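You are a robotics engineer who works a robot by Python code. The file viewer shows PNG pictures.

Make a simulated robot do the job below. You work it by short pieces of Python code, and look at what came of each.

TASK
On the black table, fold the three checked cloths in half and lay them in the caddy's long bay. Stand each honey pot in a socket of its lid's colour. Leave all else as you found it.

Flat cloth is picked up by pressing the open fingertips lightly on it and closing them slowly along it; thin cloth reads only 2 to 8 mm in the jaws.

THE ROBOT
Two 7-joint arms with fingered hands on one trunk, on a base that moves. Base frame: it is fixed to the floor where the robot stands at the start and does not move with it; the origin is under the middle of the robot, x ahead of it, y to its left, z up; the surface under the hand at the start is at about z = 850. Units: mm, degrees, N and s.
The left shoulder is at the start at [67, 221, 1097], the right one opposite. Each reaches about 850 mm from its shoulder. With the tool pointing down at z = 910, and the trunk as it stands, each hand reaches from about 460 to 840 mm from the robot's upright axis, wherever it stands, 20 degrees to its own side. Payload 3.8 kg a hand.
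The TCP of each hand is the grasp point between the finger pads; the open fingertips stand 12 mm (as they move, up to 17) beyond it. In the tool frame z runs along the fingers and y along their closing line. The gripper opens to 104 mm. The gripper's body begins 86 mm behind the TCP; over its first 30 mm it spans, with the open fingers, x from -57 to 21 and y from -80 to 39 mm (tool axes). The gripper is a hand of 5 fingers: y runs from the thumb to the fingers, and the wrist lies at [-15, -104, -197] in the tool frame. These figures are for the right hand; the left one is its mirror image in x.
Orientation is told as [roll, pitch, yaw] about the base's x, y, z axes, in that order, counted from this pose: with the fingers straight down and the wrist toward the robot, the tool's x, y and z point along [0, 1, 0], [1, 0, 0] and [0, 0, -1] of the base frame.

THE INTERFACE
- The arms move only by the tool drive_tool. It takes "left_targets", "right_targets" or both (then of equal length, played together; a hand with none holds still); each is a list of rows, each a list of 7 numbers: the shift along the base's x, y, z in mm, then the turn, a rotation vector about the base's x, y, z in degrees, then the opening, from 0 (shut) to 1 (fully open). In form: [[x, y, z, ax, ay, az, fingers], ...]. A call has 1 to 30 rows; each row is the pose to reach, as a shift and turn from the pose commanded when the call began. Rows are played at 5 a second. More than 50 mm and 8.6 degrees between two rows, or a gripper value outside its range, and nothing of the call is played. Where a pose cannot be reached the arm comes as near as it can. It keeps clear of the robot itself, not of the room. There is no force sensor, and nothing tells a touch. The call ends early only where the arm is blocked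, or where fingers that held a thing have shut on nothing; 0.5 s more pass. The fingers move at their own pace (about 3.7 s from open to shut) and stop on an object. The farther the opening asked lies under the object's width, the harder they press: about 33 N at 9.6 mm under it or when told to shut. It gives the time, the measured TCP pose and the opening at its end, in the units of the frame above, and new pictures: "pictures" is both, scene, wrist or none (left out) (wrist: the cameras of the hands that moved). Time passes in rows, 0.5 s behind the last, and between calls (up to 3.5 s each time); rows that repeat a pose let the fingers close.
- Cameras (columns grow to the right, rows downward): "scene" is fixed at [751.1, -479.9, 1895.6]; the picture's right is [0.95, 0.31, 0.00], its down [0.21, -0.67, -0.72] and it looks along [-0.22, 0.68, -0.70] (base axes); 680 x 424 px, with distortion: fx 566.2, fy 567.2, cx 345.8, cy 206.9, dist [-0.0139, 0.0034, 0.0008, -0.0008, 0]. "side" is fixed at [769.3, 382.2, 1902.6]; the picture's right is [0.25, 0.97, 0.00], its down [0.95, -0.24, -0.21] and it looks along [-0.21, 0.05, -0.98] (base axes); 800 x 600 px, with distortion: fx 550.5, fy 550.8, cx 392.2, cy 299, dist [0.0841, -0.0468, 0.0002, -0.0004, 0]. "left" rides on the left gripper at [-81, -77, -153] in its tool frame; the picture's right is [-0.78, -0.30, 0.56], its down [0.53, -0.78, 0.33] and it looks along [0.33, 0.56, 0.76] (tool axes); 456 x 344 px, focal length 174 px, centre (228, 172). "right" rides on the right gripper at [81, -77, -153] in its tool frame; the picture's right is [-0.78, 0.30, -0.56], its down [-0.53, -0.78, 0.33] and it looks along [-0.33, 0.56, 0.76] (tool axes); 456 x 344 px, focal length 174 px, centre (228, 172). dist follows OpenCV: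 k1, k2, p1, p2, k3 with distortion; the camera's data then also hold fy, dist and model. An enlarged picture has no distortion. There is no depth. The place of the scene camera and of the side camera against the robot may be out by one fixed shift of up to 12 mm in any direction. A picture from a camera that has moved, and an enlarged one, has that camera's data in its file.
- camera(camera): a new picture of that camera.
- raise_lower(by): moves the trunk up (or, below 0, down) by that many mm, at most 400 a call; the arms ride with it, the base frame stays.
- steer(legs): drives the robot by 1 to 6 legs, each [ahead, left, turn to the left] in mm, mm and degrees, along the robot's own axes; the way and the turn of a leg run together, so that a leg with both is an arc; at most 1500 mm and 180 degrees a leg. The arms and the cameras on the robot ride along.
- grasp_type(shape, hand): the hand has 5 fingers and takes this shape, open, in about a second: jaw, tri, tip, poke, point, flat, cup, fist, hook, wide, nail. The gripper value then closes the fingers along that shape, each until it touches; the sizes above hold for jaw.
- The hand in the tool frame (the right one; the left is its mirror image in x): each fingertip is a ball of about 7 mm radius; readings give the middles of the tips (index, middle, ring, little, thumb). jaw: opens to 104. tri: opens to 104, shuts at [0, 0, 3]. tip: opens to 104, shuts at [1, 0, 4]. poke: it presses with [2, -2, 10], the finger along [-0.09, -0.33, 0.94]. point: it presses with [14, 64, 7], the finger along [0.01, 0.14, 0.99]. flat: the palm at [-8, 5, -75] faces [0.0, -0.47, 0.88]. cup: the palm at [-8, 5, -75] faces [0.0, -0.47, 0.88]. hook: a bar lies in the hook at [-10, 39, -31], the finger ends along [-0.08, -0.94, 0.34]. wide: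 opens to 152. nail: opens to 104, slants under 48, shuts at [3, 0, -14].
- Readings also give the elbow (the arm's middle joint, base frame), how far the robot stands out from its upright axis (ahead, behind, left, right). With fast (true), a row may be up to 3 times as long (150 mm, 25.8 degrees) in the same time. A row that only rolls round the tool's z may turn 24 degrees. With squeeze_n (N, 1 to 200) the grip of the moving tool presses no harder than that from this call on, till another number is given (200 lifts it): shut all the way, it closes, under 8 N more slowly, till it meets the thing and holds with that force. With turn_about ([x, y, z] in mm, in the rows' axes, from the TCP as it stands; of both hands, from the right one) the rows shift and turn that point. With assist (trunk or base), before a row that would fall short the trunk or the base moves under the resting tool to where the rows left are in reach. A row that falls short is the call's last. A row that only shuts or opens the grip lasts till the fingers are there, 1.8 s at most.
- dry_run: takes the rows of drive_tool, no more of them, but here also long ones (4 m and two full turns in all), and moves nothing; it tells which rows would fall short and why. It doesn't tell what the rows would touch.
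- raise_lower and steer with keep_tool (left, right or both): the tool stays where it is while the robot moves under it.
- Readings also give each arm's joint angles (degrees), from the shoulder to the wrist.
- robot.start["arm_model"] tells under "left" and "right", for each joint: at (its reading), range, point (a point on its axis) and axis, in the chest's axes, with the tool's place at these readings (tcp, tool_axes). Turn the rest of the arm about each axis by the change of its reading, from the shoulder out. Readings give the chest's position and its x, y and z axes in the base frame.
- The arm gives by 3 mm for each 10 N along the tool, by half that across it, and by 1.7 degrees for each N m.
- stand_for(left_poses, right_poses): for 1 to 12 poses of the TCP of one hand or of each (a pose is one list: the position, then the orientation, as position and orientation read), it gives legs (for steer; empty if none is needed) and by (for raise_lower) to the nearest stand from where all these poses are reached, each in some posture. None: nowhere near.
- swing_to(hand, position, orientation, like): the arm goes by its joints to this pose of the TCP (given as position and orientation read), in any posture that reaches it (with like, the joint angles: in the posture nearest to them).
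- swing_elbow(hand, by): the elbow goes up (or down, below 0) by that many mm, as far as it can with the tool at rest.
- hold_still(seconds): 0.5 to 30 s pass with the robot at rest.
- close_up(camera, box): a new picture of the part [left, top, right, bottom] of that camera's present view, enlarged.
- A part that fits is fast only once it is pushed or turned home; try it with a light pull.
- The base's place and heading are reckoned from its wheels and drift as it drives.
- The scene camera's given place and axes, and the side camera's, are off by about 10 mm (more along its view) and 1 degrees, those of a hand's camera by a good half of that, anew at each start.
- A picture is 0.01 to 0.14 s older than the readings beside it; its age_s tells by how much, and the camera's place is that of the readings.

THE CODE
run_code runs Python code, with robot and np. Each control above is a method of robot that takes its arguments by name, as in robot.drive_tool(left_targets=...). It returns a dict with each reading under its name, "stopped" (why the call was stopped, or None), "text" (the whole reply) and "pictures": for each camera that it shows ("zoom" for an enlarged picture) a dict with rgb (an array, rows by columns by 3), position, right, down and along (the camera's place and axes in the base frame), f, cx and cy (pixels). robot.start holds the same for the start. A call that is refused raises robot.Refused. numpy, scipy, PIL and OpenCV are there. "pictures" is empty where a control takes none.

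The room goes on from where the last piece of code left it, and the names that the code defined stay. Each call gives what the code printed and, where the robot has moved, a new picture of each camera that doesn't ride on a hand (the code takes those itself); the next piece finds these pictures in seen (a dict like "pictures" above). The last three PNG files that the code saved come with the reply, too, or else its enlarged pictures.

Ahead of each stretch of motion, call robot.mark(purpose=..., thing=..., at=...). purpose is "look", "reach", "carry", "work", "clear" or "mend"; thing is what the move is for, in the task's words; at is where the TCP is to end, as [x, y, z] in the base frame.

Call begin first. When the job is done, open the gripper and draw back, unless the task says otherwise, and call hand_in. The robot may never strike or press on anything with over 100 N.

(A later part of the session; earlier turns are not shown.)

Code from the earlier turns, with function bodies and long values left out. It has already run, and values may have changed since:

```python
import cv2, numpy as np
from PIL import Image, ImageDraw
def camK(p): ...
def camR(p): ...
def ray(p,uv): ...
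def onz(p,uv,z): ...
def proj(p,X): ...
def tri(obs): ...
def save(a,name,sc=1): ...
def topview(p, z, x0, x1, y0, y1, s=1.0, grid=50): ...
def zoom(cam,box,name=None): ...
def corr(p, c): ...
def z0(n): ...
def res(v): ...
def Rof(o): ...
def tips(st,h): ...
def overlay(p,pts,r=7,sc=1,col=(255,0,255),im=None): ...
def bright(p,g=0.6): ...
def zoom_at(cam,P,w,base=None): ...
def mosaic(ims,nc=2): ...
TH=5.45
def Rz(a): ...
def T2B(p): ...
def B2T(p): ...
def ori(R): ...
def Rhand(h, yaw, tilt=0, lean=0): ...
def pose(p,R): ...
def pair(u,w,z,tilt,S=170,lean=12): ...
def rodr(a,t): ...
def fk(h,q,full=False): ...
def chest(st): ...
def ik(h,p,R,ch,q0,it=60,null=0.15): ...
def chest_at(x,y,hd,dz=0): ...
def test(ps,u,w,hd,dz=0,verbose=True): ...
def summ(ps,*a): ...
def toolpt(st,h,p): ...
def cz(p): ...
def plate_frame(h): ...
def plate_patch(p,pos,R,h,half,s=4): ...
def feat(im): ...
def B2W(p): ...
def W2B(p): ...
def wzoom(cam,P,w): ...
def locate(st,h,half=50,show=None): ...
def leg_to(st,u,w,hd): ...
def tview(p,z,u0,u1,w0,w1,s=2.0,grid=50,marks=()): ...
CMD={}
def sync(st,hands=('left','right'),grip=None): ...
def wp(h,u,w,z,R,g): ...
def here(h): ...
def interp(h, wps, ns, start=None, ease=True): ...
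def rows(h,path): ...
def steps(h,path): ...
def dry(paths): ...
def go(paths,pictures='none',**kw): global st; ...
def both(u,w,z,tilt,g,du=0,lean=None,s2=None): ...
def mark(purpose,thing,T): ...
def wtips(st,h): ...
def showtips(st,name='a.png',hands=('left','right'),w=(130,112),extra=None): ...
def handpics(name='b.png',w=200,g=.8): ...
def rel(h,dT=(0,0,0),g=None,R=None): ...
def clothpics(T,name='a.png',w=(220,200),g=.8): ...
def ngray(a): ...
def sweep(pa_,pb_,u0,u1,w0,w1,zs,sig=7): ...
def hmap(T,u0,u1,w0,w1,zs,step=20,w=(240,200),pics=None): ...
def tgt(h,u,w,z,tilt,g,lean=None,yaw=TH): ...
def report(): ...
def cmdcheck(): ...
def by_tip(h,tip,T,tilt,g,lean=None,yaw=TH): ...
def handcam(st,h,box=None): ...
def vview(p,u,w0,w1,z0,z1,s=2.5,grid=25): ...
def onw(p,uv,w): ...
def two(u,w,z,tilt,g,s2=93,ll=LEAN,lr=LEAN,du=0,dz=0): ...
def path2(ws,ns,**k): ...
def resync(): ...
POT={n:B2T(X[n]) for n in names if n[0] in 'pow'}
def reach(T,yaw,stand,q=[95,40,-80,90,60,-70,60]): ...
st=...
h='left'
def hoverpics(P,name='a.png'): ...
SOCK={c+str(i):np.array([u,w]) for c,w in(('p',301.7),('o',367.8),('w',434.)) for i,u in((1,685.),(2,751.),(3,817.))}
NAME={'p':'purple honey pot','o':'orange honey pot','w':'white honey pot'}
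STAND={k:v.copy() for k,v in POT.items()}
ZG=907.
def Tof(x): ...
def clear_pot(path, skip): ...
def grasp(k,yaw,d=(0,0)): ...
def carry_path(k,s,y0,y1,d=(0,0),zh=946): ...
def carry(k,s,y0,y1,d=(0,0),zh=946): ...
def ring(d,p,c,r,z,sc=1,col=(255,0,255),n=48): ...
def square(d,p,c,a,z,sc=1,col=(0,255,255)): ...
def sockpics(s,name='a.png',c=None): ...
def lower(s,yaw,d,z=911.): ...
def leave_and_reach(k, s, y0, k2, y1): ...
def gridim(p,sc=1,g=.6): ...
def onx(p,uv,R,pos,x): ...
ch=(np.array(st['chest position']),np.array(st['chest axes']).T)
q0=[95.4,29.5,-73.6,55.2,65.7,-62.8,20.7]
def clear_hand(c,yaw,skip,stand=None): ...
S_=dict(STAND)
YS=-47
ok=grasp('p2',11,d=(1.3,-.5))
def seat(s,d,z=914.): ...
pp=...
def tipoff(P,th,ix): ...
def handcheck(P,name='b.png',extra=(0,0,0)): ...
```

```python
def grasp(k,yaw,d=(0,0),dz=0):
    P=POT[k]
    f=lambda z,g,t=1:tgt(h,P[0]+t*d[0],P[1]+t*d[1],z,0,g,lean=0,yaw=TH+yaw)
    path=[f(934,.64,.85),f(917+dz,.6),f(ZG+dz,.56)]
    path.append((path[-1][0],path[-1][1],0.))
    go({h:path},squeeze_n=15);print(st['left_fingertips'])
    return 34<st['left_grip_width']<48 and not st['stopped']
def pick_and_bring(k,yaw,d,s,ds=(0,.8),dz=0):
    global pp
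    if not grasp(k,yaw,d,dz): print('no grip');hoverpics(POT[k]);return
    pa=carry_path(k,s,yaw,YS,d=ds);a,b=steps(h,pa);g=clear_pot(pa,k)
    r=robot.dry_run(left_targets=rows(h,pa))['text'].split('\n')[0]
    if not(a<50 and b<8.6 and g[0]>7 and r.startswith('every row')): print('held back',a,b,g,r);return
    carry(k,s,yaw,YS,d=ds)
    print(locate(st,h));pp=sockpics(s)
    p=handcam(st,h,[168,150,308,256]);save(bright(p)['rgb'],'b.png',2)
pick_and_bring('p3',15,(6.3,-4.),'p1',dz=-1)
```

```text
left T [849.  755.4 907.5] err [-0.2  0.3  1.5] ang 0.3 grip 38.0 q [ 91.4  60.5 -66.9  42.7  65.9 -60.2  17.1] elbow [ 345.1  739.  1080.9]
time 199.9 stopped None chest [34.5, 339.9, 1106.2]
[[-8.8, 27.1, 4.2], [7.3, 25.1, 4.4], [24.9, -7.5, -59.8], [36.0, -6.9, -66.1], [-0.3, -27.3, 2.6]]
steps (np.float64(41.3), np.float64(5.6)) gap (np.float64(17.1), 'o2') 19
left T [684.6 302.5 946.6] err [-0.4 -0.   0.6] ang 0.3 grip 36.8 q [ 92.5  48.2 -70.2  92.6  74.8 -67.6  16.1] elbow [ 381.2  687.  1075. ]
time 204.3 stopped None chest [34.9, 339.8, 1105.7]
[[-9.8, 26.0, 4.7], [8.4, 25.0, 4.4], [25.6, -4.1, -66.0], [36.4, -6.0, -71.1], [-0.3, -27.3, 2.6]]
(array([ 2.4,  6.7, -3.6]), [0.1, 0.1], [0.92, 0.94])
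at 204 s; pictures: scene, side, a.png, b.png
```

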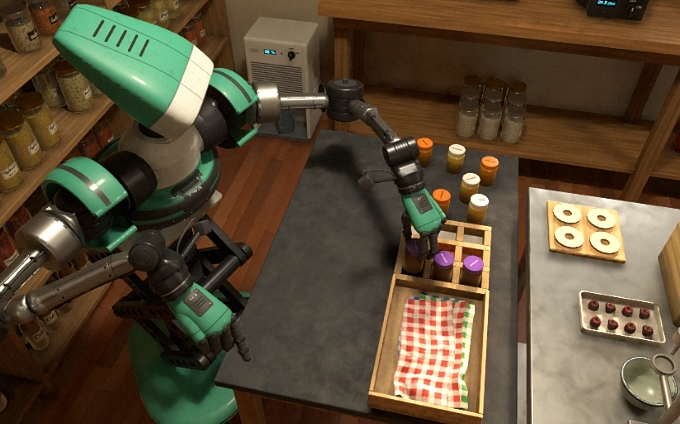

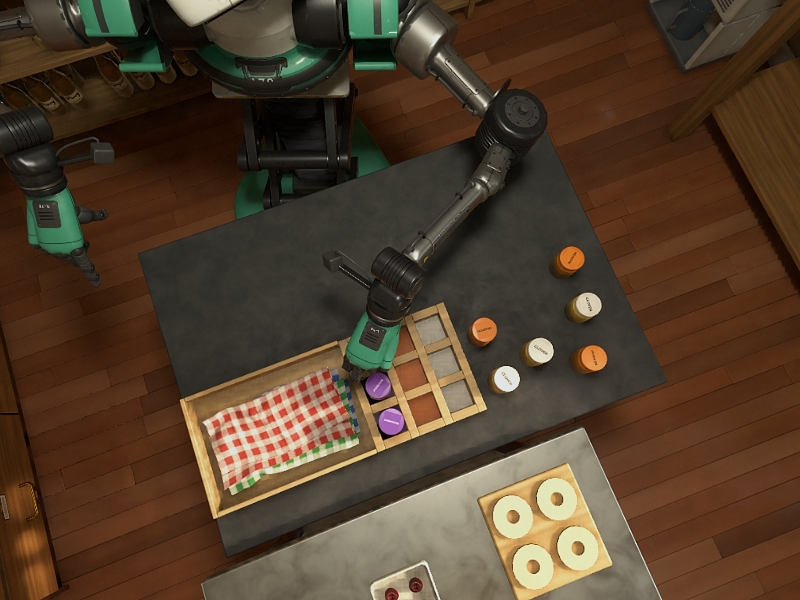

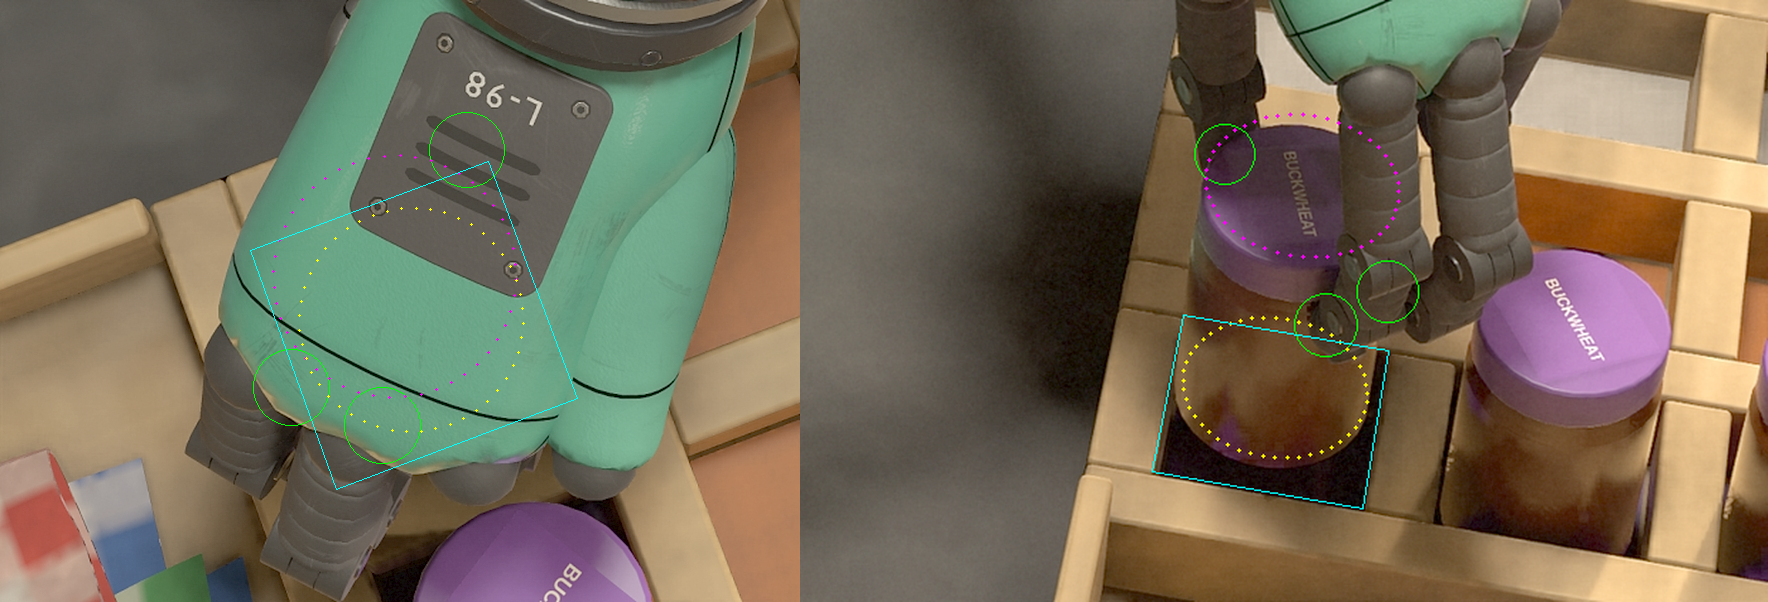

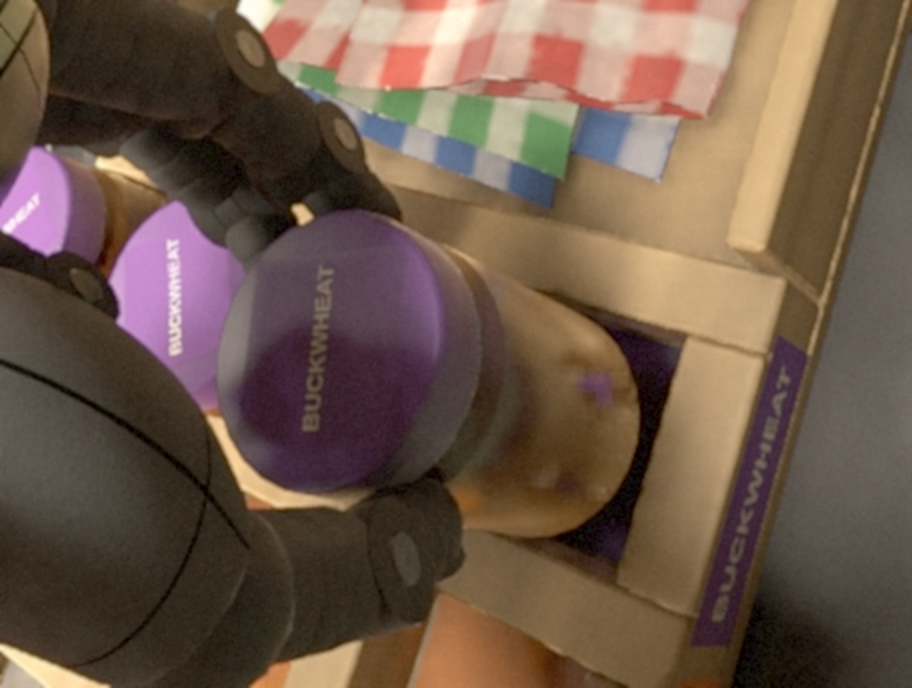

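```python
def leave_and_reach(k,s,y0,k2,y1,d=(0,0)):
    # open a little, rise, and go on to just above the next pot
    STAND[k]=np.r_[SOCK[s],929.5]
    A=here(h)[:2];P=POT[k2];Q=P[:2]+d;D=Q-A;L=np.linalg.norm(D);e=D/L
    f=lambda q,z,t,g:tgt(h,q[0],q[1],z,0,g,lean=0,yaw=TH+y0+(y1-y0)*t)
    mark('clear',NAME[k[0]],(A[0],A[1],955))
    go({h:[rel(h,g=.53)]});print(st['left_fingertips'])
    n=max(2,int(np.ceil((L-45)/37)),int(np.ceil(abs(y1-y0)*.8/5.5)))
    path=interp(h,[f(A,928,0,.53),f(A+2*e,953,.01,.53),f(A+22*e,970,.1,.56),f(Q-23*e,964,.92,.66),f(Q-4*e,951,.99,.66),f(Q,942,1,.66)],[1,1,1,n,1,1])
    print('steps',steps(h,path),len(path),'finger gap at next',clear_hand(P,y1,k2))
    mark('reach',NAME[k2[0]],(P[0],P[1],ZG))
    go({h:path});print(st['left_fingertips'])
    print(locate(st,h));hoverpics(P);overview()
def overview(name='b.png'):
    a=wzoom('side',T2B((745,520,900)),330)
    im=bright(a);im=Image.fromarray(im['rgb']);d=ImageDraw.Draw(im)
    for v in STAND.values(): ring(d,a,v,22,v[2],n=24)
    b=wzoom('scene',T2B((745,500,900)),270);ib=Image.fromarray(bright(b)['rgb']);d=ImageDraw.Draw(ib)
    for v in STAND.values(): ring(d,b,v,22,v[2],n=24)
    M=Image.new('RGB',(1768,602));M.paste(im,(0,0));M.paste(ib.resize((968,602),Image.LANCZOS),(800,0));M.save(name)
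if seat('p1',(1.,2.),915.5):
    leave_and_reach('p3','p1',YS,'o3',-40)
else: pp=sockpics('p1')
```

```text
left T [685.2 303.4 917.7] err [-0.8 -0.3  2.2] ang 0.3 grip 37.0 q [ 89.4  48.8 -70.9  93.1  72.9 -64.5  16.2] elbow [ 377.8  690.  1063.1]
time 205.4 stopped None chest [34.4, 339.9, 1105.8]
[[-9.8, 26.0, 4.7], [8.8, 23.5, 4.2], [25.6, -4.1, -66.0], [36.4, -6.0, -71.1], [-0.3, -27.3, 2.6]]
left T [685.8 303.5 916.3] err [-0.2 -0.2  0.8] ang 0.3 grip 54.8 q [ 89.3  48.8 -71.   93.1  72.8 -64.4  16.2] elbow [ 377.8  690.  1063.1]
time 206.9 stopped None chest [34.8, 339.9, 1105.7]
[[-8.7, 33.5, 3.9], [8.8, 33.6, 4.6], [25.0, -5.4, -56.7], [36.9, -7.6, -63.2], [-0.9, -36.0, 2.9]]
steps (np.float64(40.0), np.float64(1.4)) 10 finger gap at next (25.3, 'w3')
left T [723.2 518.7 942.8] err [-0.5  0.   0.8] ang 0.3 grip 68.2 q [ 88.5  73.3 -66.6  90.6  89.5 -64.1  -5.2] elbow [ 297.3  783.  1084. ]
time 209.4 stopped None chest [35.1, 339.6, 1104.7]
[[-8.3, 40.4, 4.1], [9.4, 40.8, 3.2], [25.0, -7.3, -56.6], [37.0, -8.5, -61.7], [0.2, -41.7, 3.4]]
(array([-0.9,  8.5, -2.2]), [0.2, 0.2], [0.95, 0.88])
at 209 s; pictures: scene, side, a.png, b.png
```

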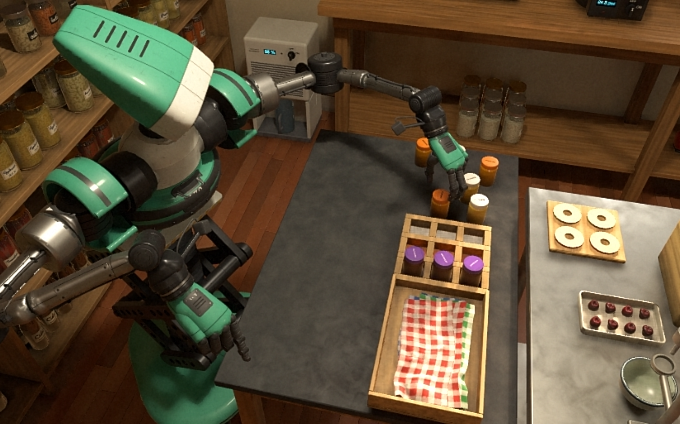

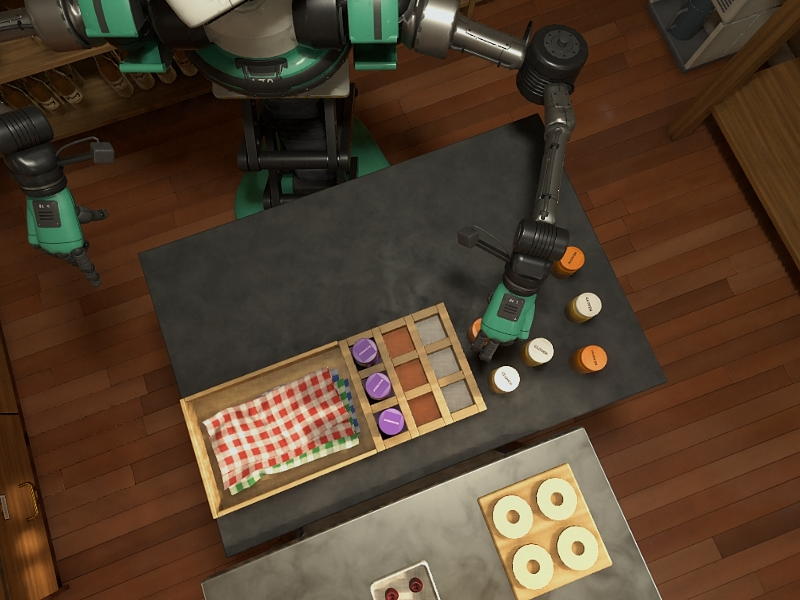

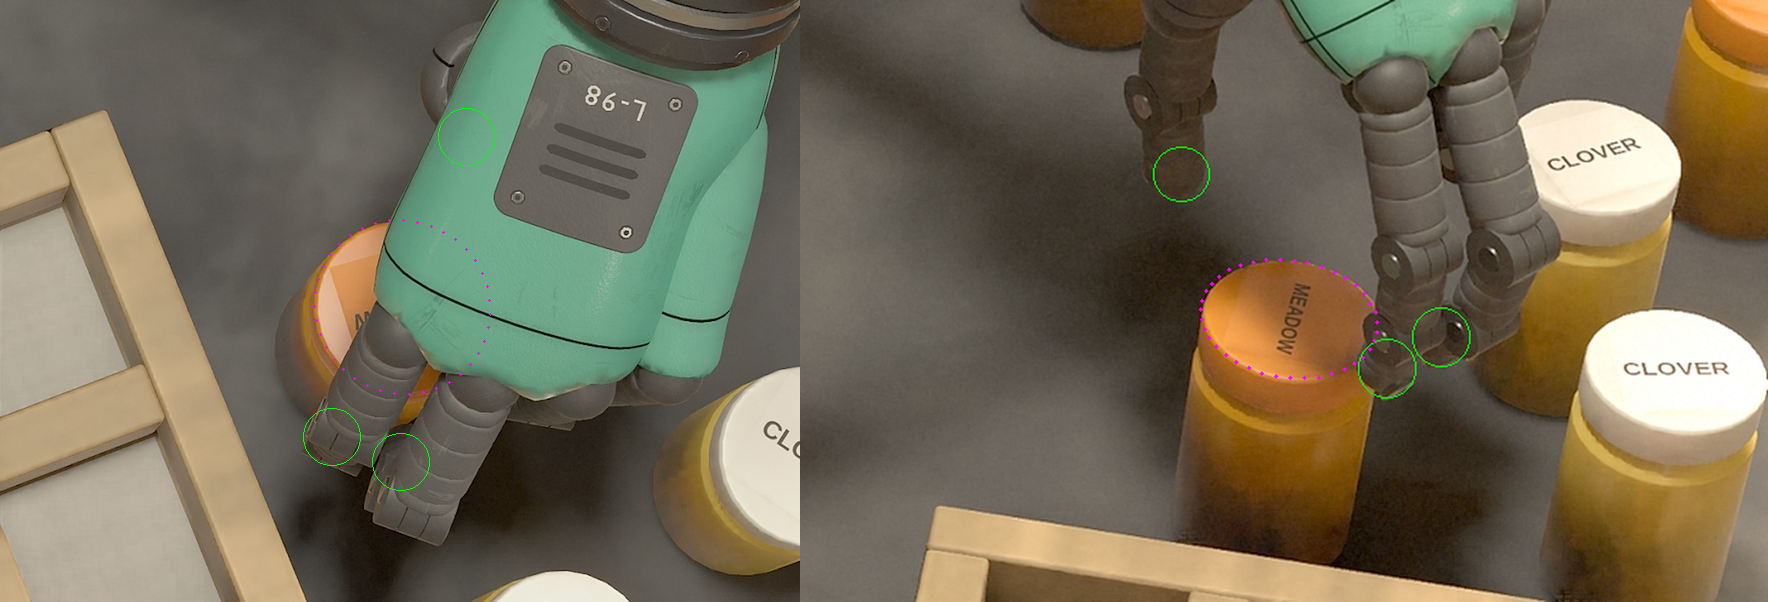

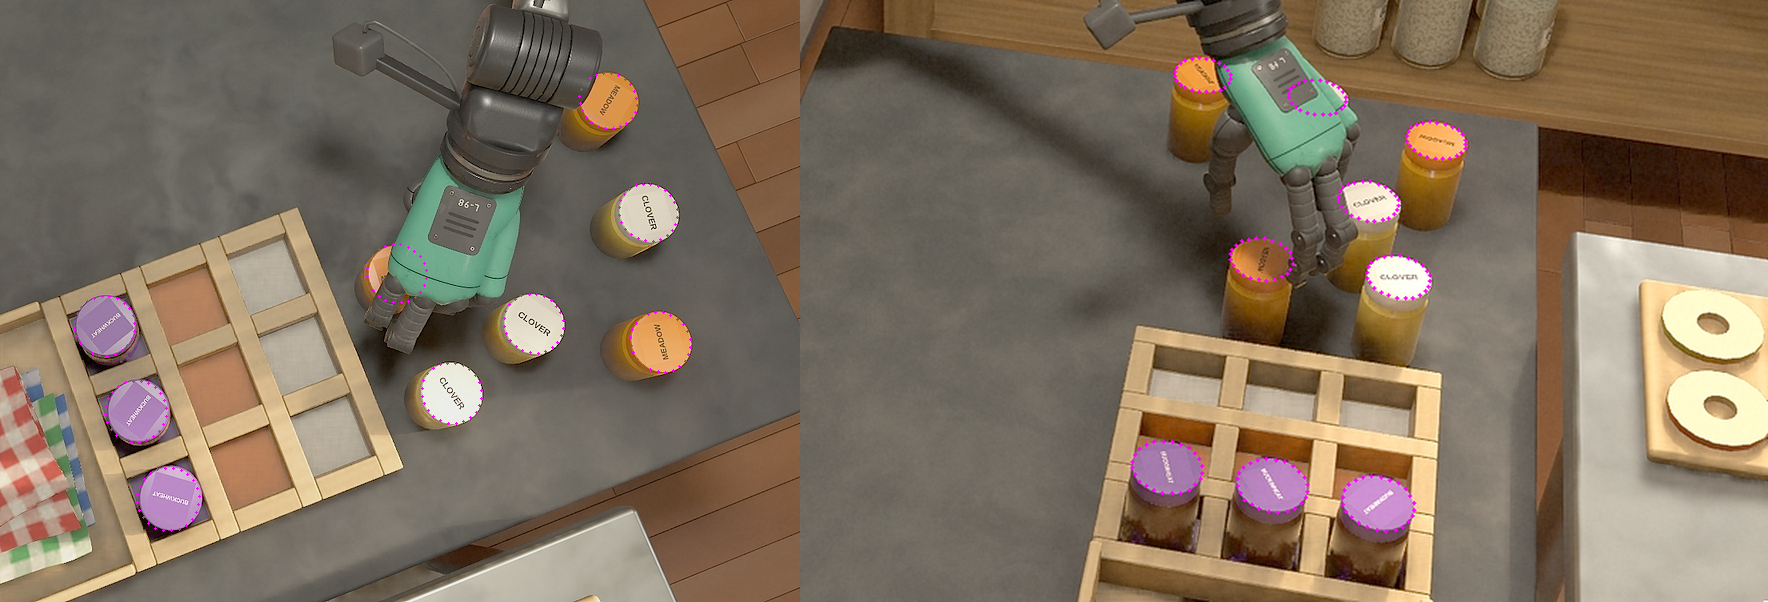

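```python
pick_and_bring('o3',-40,(2.3,-.5),'o3',ds=(.5,.8),dz=-1)
```

```text
left T [725.2 518.4 906.9] err [-0.8  0.2  0.9] ang 0.3 grip 37.4 q [ 84.6  73.5 -67.7  90.6  88.8 -59.3  -5.7] elbow [ 295.9  784.  1076.1]
time 212.0 stopped None chest [35.2, 339.7, 1104.7]
[[-10.4, 26.9, 3.3], [8.1, 26.3, 4.9], [24.9, -6.8, -61.1], [36.4, -7.9, -66.8], [-0.1, -26.9, 3.7]]
steps (np.float64(40.3), np.float64(1.6)) gap (np.float64(22.9), 'p1') 11
left T [817.1 369.  946.5] err [-0.4  0.4  0.5] ang 0.3 grip 36.8 q [ 96.4  36.3 -67.6  50.9  84.7 -66.7 -16.8] elbow [ 405.9  630.9 1085.8]
time 214.9 stopped None chest [35.2, 339.7, 1105.2]
[[-9.4, 26.7, 4.8], [9.0, 24.9, 3.0], [25.0, -4.1, -65.6], [38.1, -5.9, -70.0], [-1.6, -26.3, 2.8]]
(array([ 0.1,  8.9, -2.7]), [0.0, 0.0], [0.92, 0.92])
at 215 s; pictures: scene, side, a.png, b.png
```

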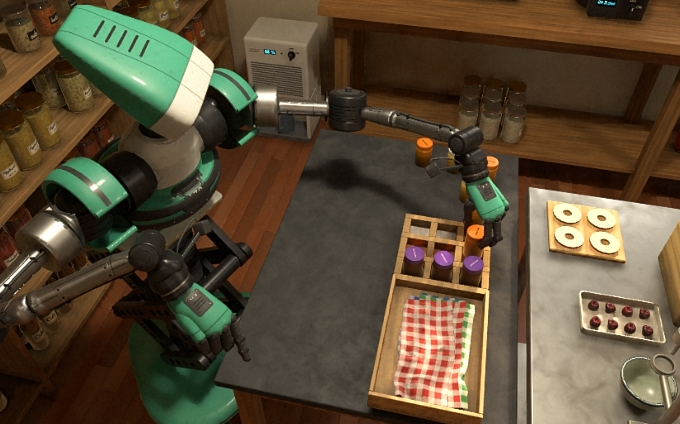

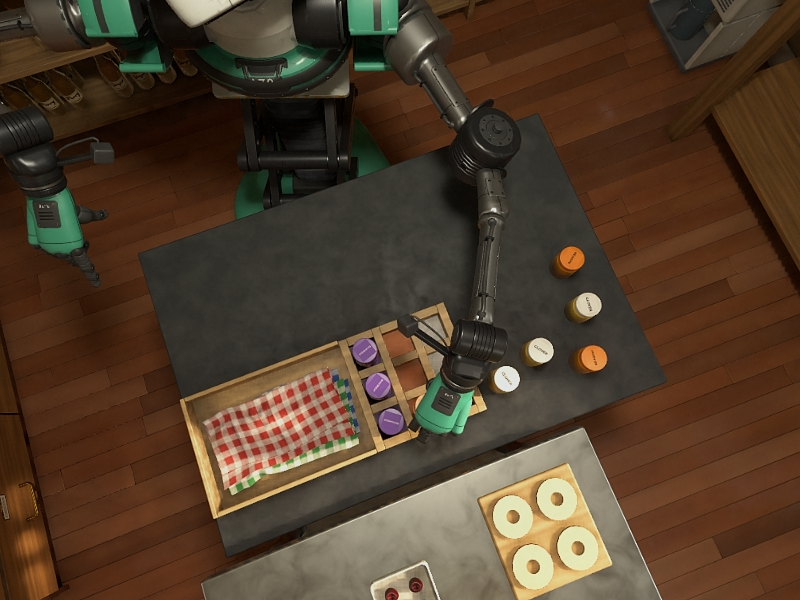

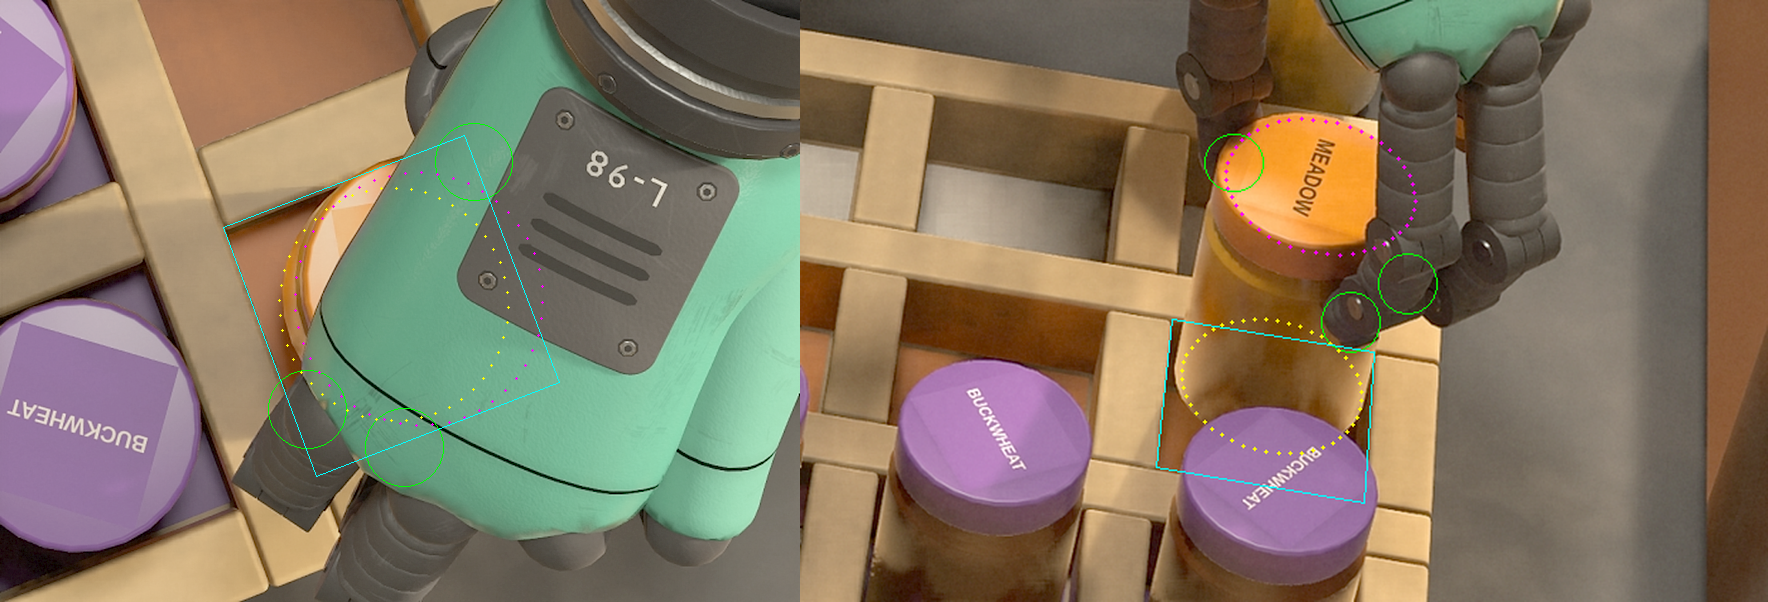

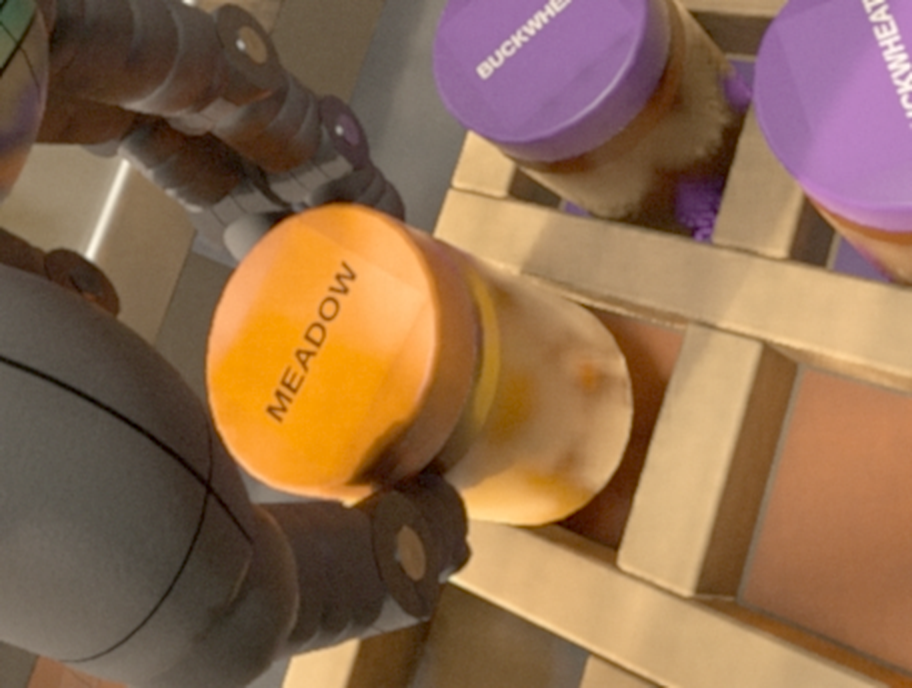

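```python
if seat('o3',(1.3,0.),915.):
    leave_and_reach('o3','o3',YS,'o2',12,d=(4.5,-3))
else: pp=sockpics('o3')
```

```text
left T [818.1 368.  915.9] err [-0.2  0.2  0.9] ang 0.3 grip 37.0 q [ 93.1  36.5 -67.3  51.3  84.2 -63.8 -17.3] elbow [ 405.1  631.9 1072. ]
time 216.0 stopped None chest [35.3, 339.7, 1105.2]
[[-9.4, 26.7, 4.8], [9.0, 24.9, 3.0], [25.0, -4.1, -65.6], [38.1, -5.9, -70.0], [-1.6, -26.3, 2.8]]
left T [817.8 367.6 916.3] err [-0.5 -0.2  1.3] ang 0.3 grip 55.2 q [ 93.1  36.4 -67.3  51.3  84.2 -63.8 -17.2] elbow [ 405.1  631.9 1072. ]
time 217.5 stopped None chest [35.0, 339.7, 1105.2]
[[-8.9, 35.7, 3.9], [8.3, 34.8, 3.1], [25.6, -6.2, -57.6], [35.7, -7.7, -64.5], [-0.7, -35.6, 3.3]]
steps (np.float64(33.2), np.float64(5.7)) 14 finger gap at next (28.0, 'w1')
left T [843.5 678.2 943. ] err [-0.3  0.2  1. ] ang 0.3 grip 68.8 q [ 95.9  61.5 -70.9  56.6  63.8 -66.6  27.2] elbow [ 343.   741.9 1090. ]
time 221.0 stopped None chest [35.2, 339.6, 1104.7]
[[-8.6, 41.0, 3.6], [9.3, 41.0, 3.9], [25.1, -7.6, -55.8], [36.6, -8.1, -62.4], [-0.1, -42.4, 2.7]]
(array([-1.6, 11.7, -5.5]), [1.7, 1.7], [0.86, 0.35])
at 221 s; pictures: scene, side, a.png, b.png
```

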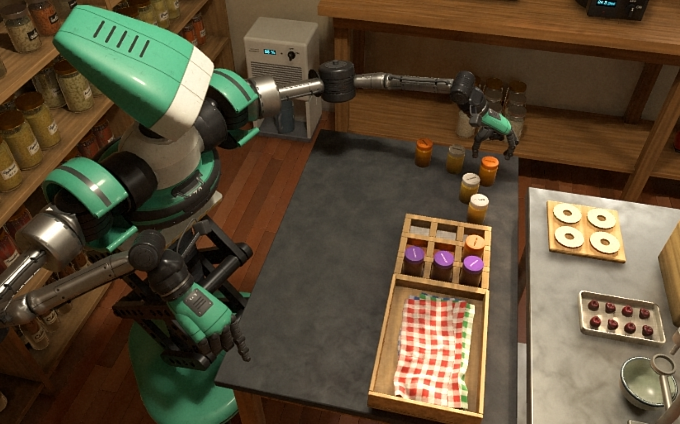

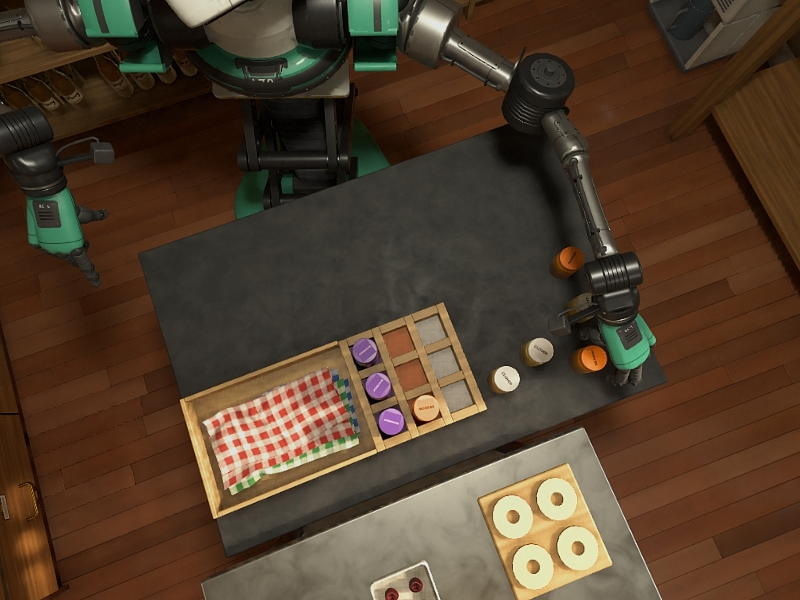

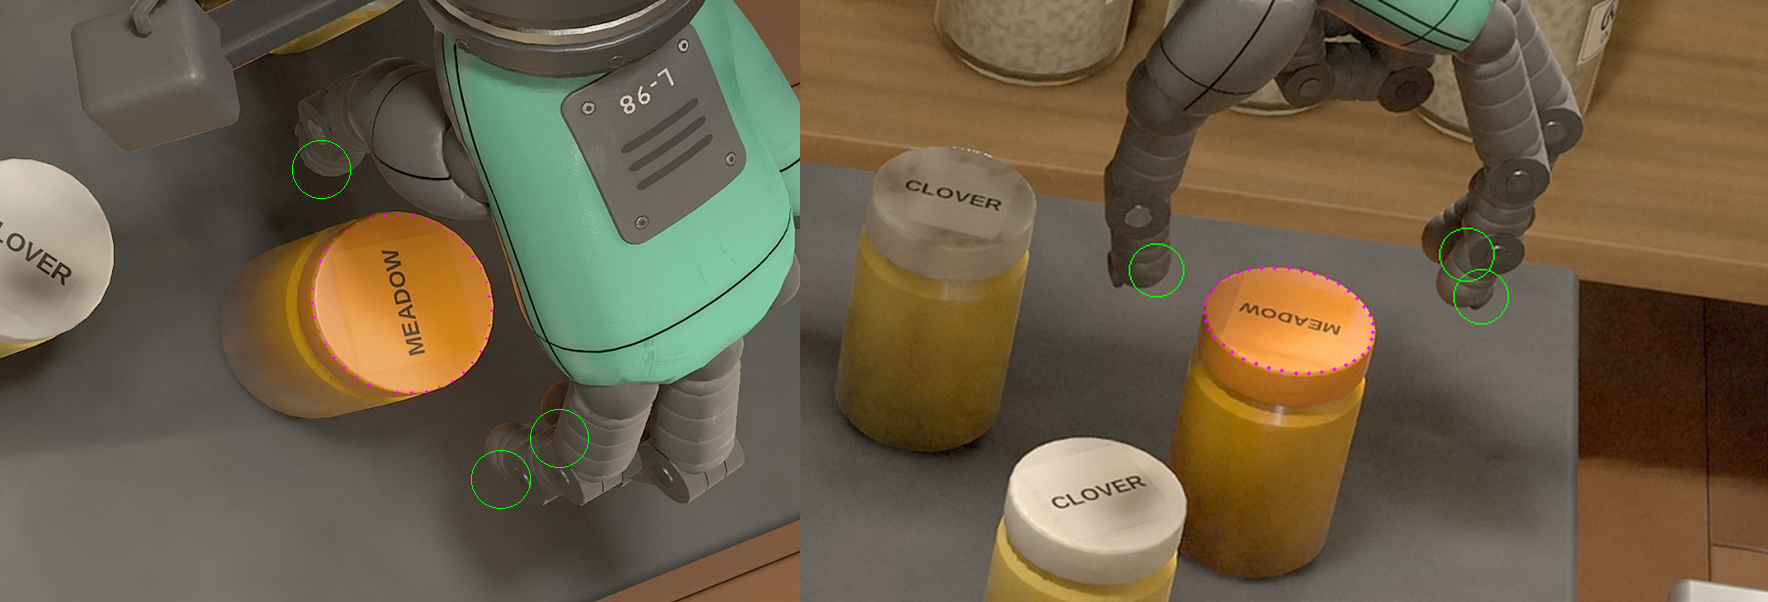

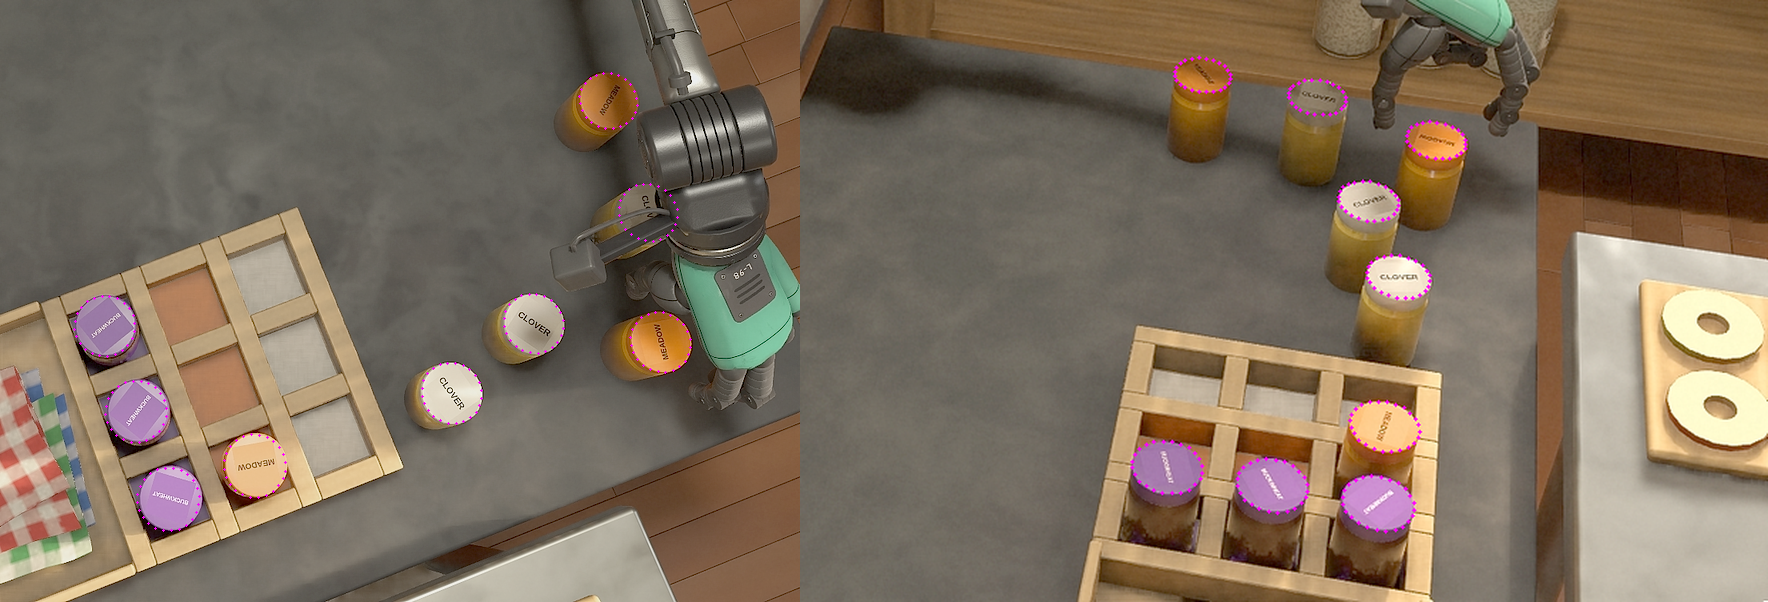

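```python
o=tipoff(POT['o2'],(326,147,1142,263),(514,452,1464,285));print(o)
pick_and_bring('o2',12,tuple(-o[:2]),'o2',ds=(1.,.8),dz=-1)
```

```text
4 [-4.2  3.5 -0.7] [0.4, 0.4]
0 [-4.3  6.3 -1.9] [0.3, 0.3]
[-4.3  4.9 -1.3]
left T [843.2 676.2 906.3] err [-0.3  0.1  0.3] ang 0.3 grip 36.8 q [ 91.5  62.1 -71.1  57.7  63.7 -62.7  29.2] elbow [ 340.   743.9 1077.7]
time 223.3 stopped None chest [35.2, 339.8, 1104.6]
[[-8.8, 25.9, 3.6], [9.2, 26.2, 4.1], [24.9, -7.1, -60.1], [35.6, -6.8, -65.8], [-0.1, -28.1, 3.1]]
steps (np.float64(40.3), np.float64(5.4)) gap (np.float64(18.5), 'o3') 16
left T [751.5 368.7 946.4] err [-0.5  0.1  0.4] ang 0.1 grip 36.6 q [ 92.6  49.4 -68.2  77.7  82.  -66.5  -1.6] elbow [ 378.1  693.  1076.2]
time 226.9 stopped None chest [34.9, 339.7, 1105.6]
[[-8.8, 25.9, 3.6], [9.2, 26.2, 4.1], [25.1, -4.1, -66.1], [36.8, -4.5, -70.9], [-0.9, -26.8, 3.0]]
(array([ 1. ,  8.3, -3.4]), [0.1, 0.1], [0.93, 0.93])
at 227 s; pictures: scene, side, a.png, b.png
```

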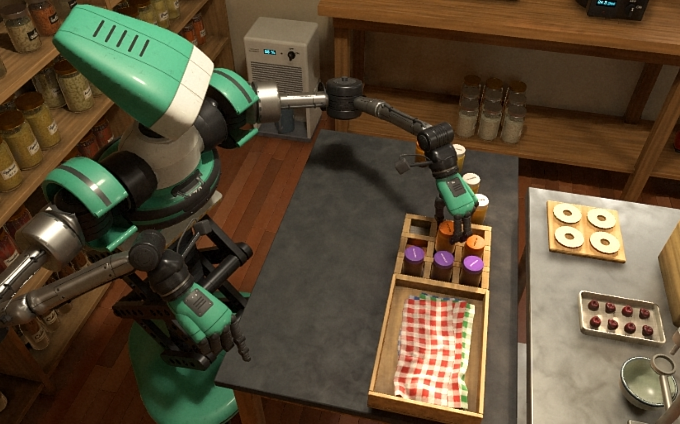

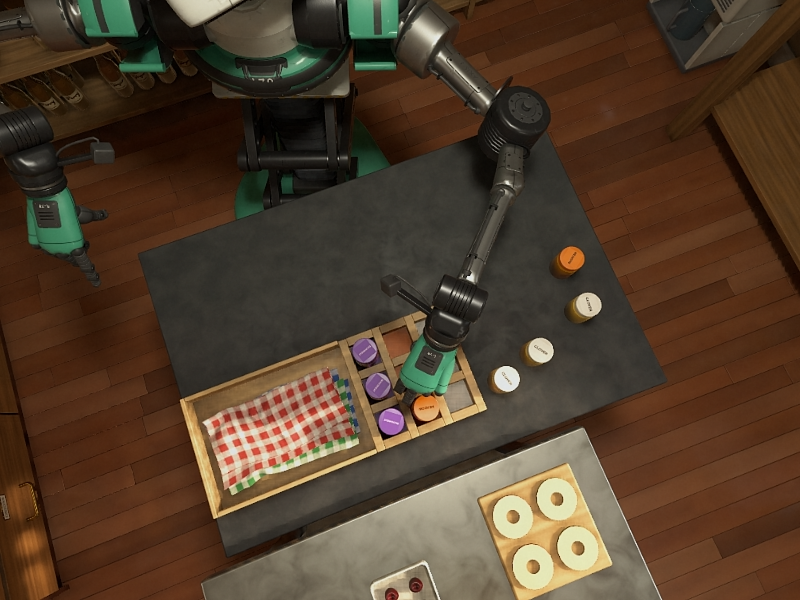

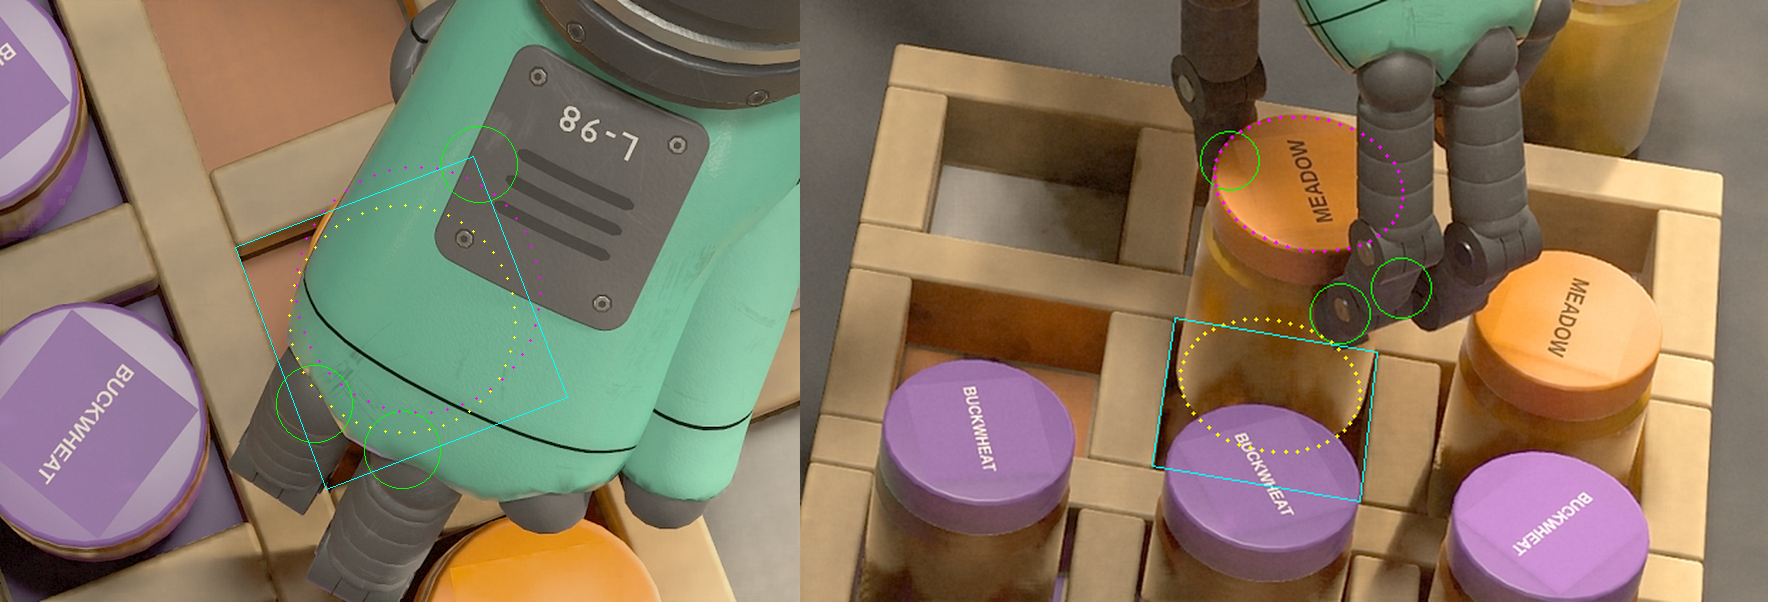

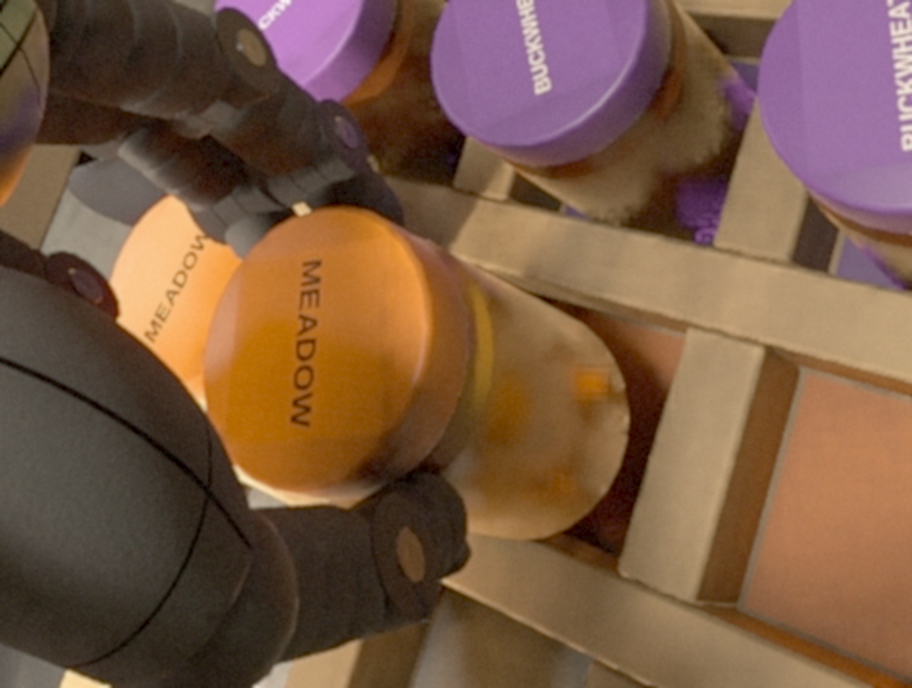

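```python
if seat('o2',(.9,-.2),914.5):
    leave_and_reach('o2','o2',YS,'o1',15,d=(3.3,-2))
else: pp=sockpics('o2')
```

```text
left T [751.4 367.5 915.8] err [-0.5 -0.1  1.3] ang 0.1 grip 36.4 q [ 89.2  49.7 -68.5  78.3  80.7 -63.1  -1.5] elbow [ 376.   693.8 1064.1]
time 228.2 stopped None chest [34.6, 339.7, 1105.6]
[[-8.8, 25.9, 3.6], [8.8, 24.8, 3.9], [25.1, -4.1, -66.1], [36.8, -4.5, -70.9], [-0.9, -27.9, 2.5]]
left T [751.8 367.5 915.3] err [-0.1 -0.1  0.8] ang 0.1 grip 55.6 q [ 89.2  49.6 -68.5  78.2  80.7 -63.1  -1.6] elbow [ 376.   693.8 1064.1]
time 229.7 stopped None chest [34.6, 339.6, 1105.6]
[[-7.2, 35.3, 4.0], [8.7, 35.1, 4.0], [24.5, -7.2, -55.8], [36.3, -8.0, -63.0], [-0.5, -36.8, 2.9]]
steps (np.float64(36.3), np.float64(5.6)) 15 finger gap at next (14.6, 'w1')
left T [660.3 720.2 942.7] err [-0.4  0.3  0.7] ang 0.2 grip 69.2 q [ 90.  101.5 -72.8 107.9  68.7 -67.7  44.9] elbow [ 168.1  835.1 1112.8]
time 233.2 stopped None chest [34.6, 339.6, 1105.8]
[[-9.7, 41.0, 4.1], [8.8, 42.3, 4.4], [24.9, -6.9, -55.5], [35.7, -8.7, -61.6], [-0.2, -41.7, 3.4]]
(array([-1.5, 10. , -5.9]), [2.4, 2.4], [0.9, 0.32])
at 233 s; pictures: scene, side, a.png, b.png
```

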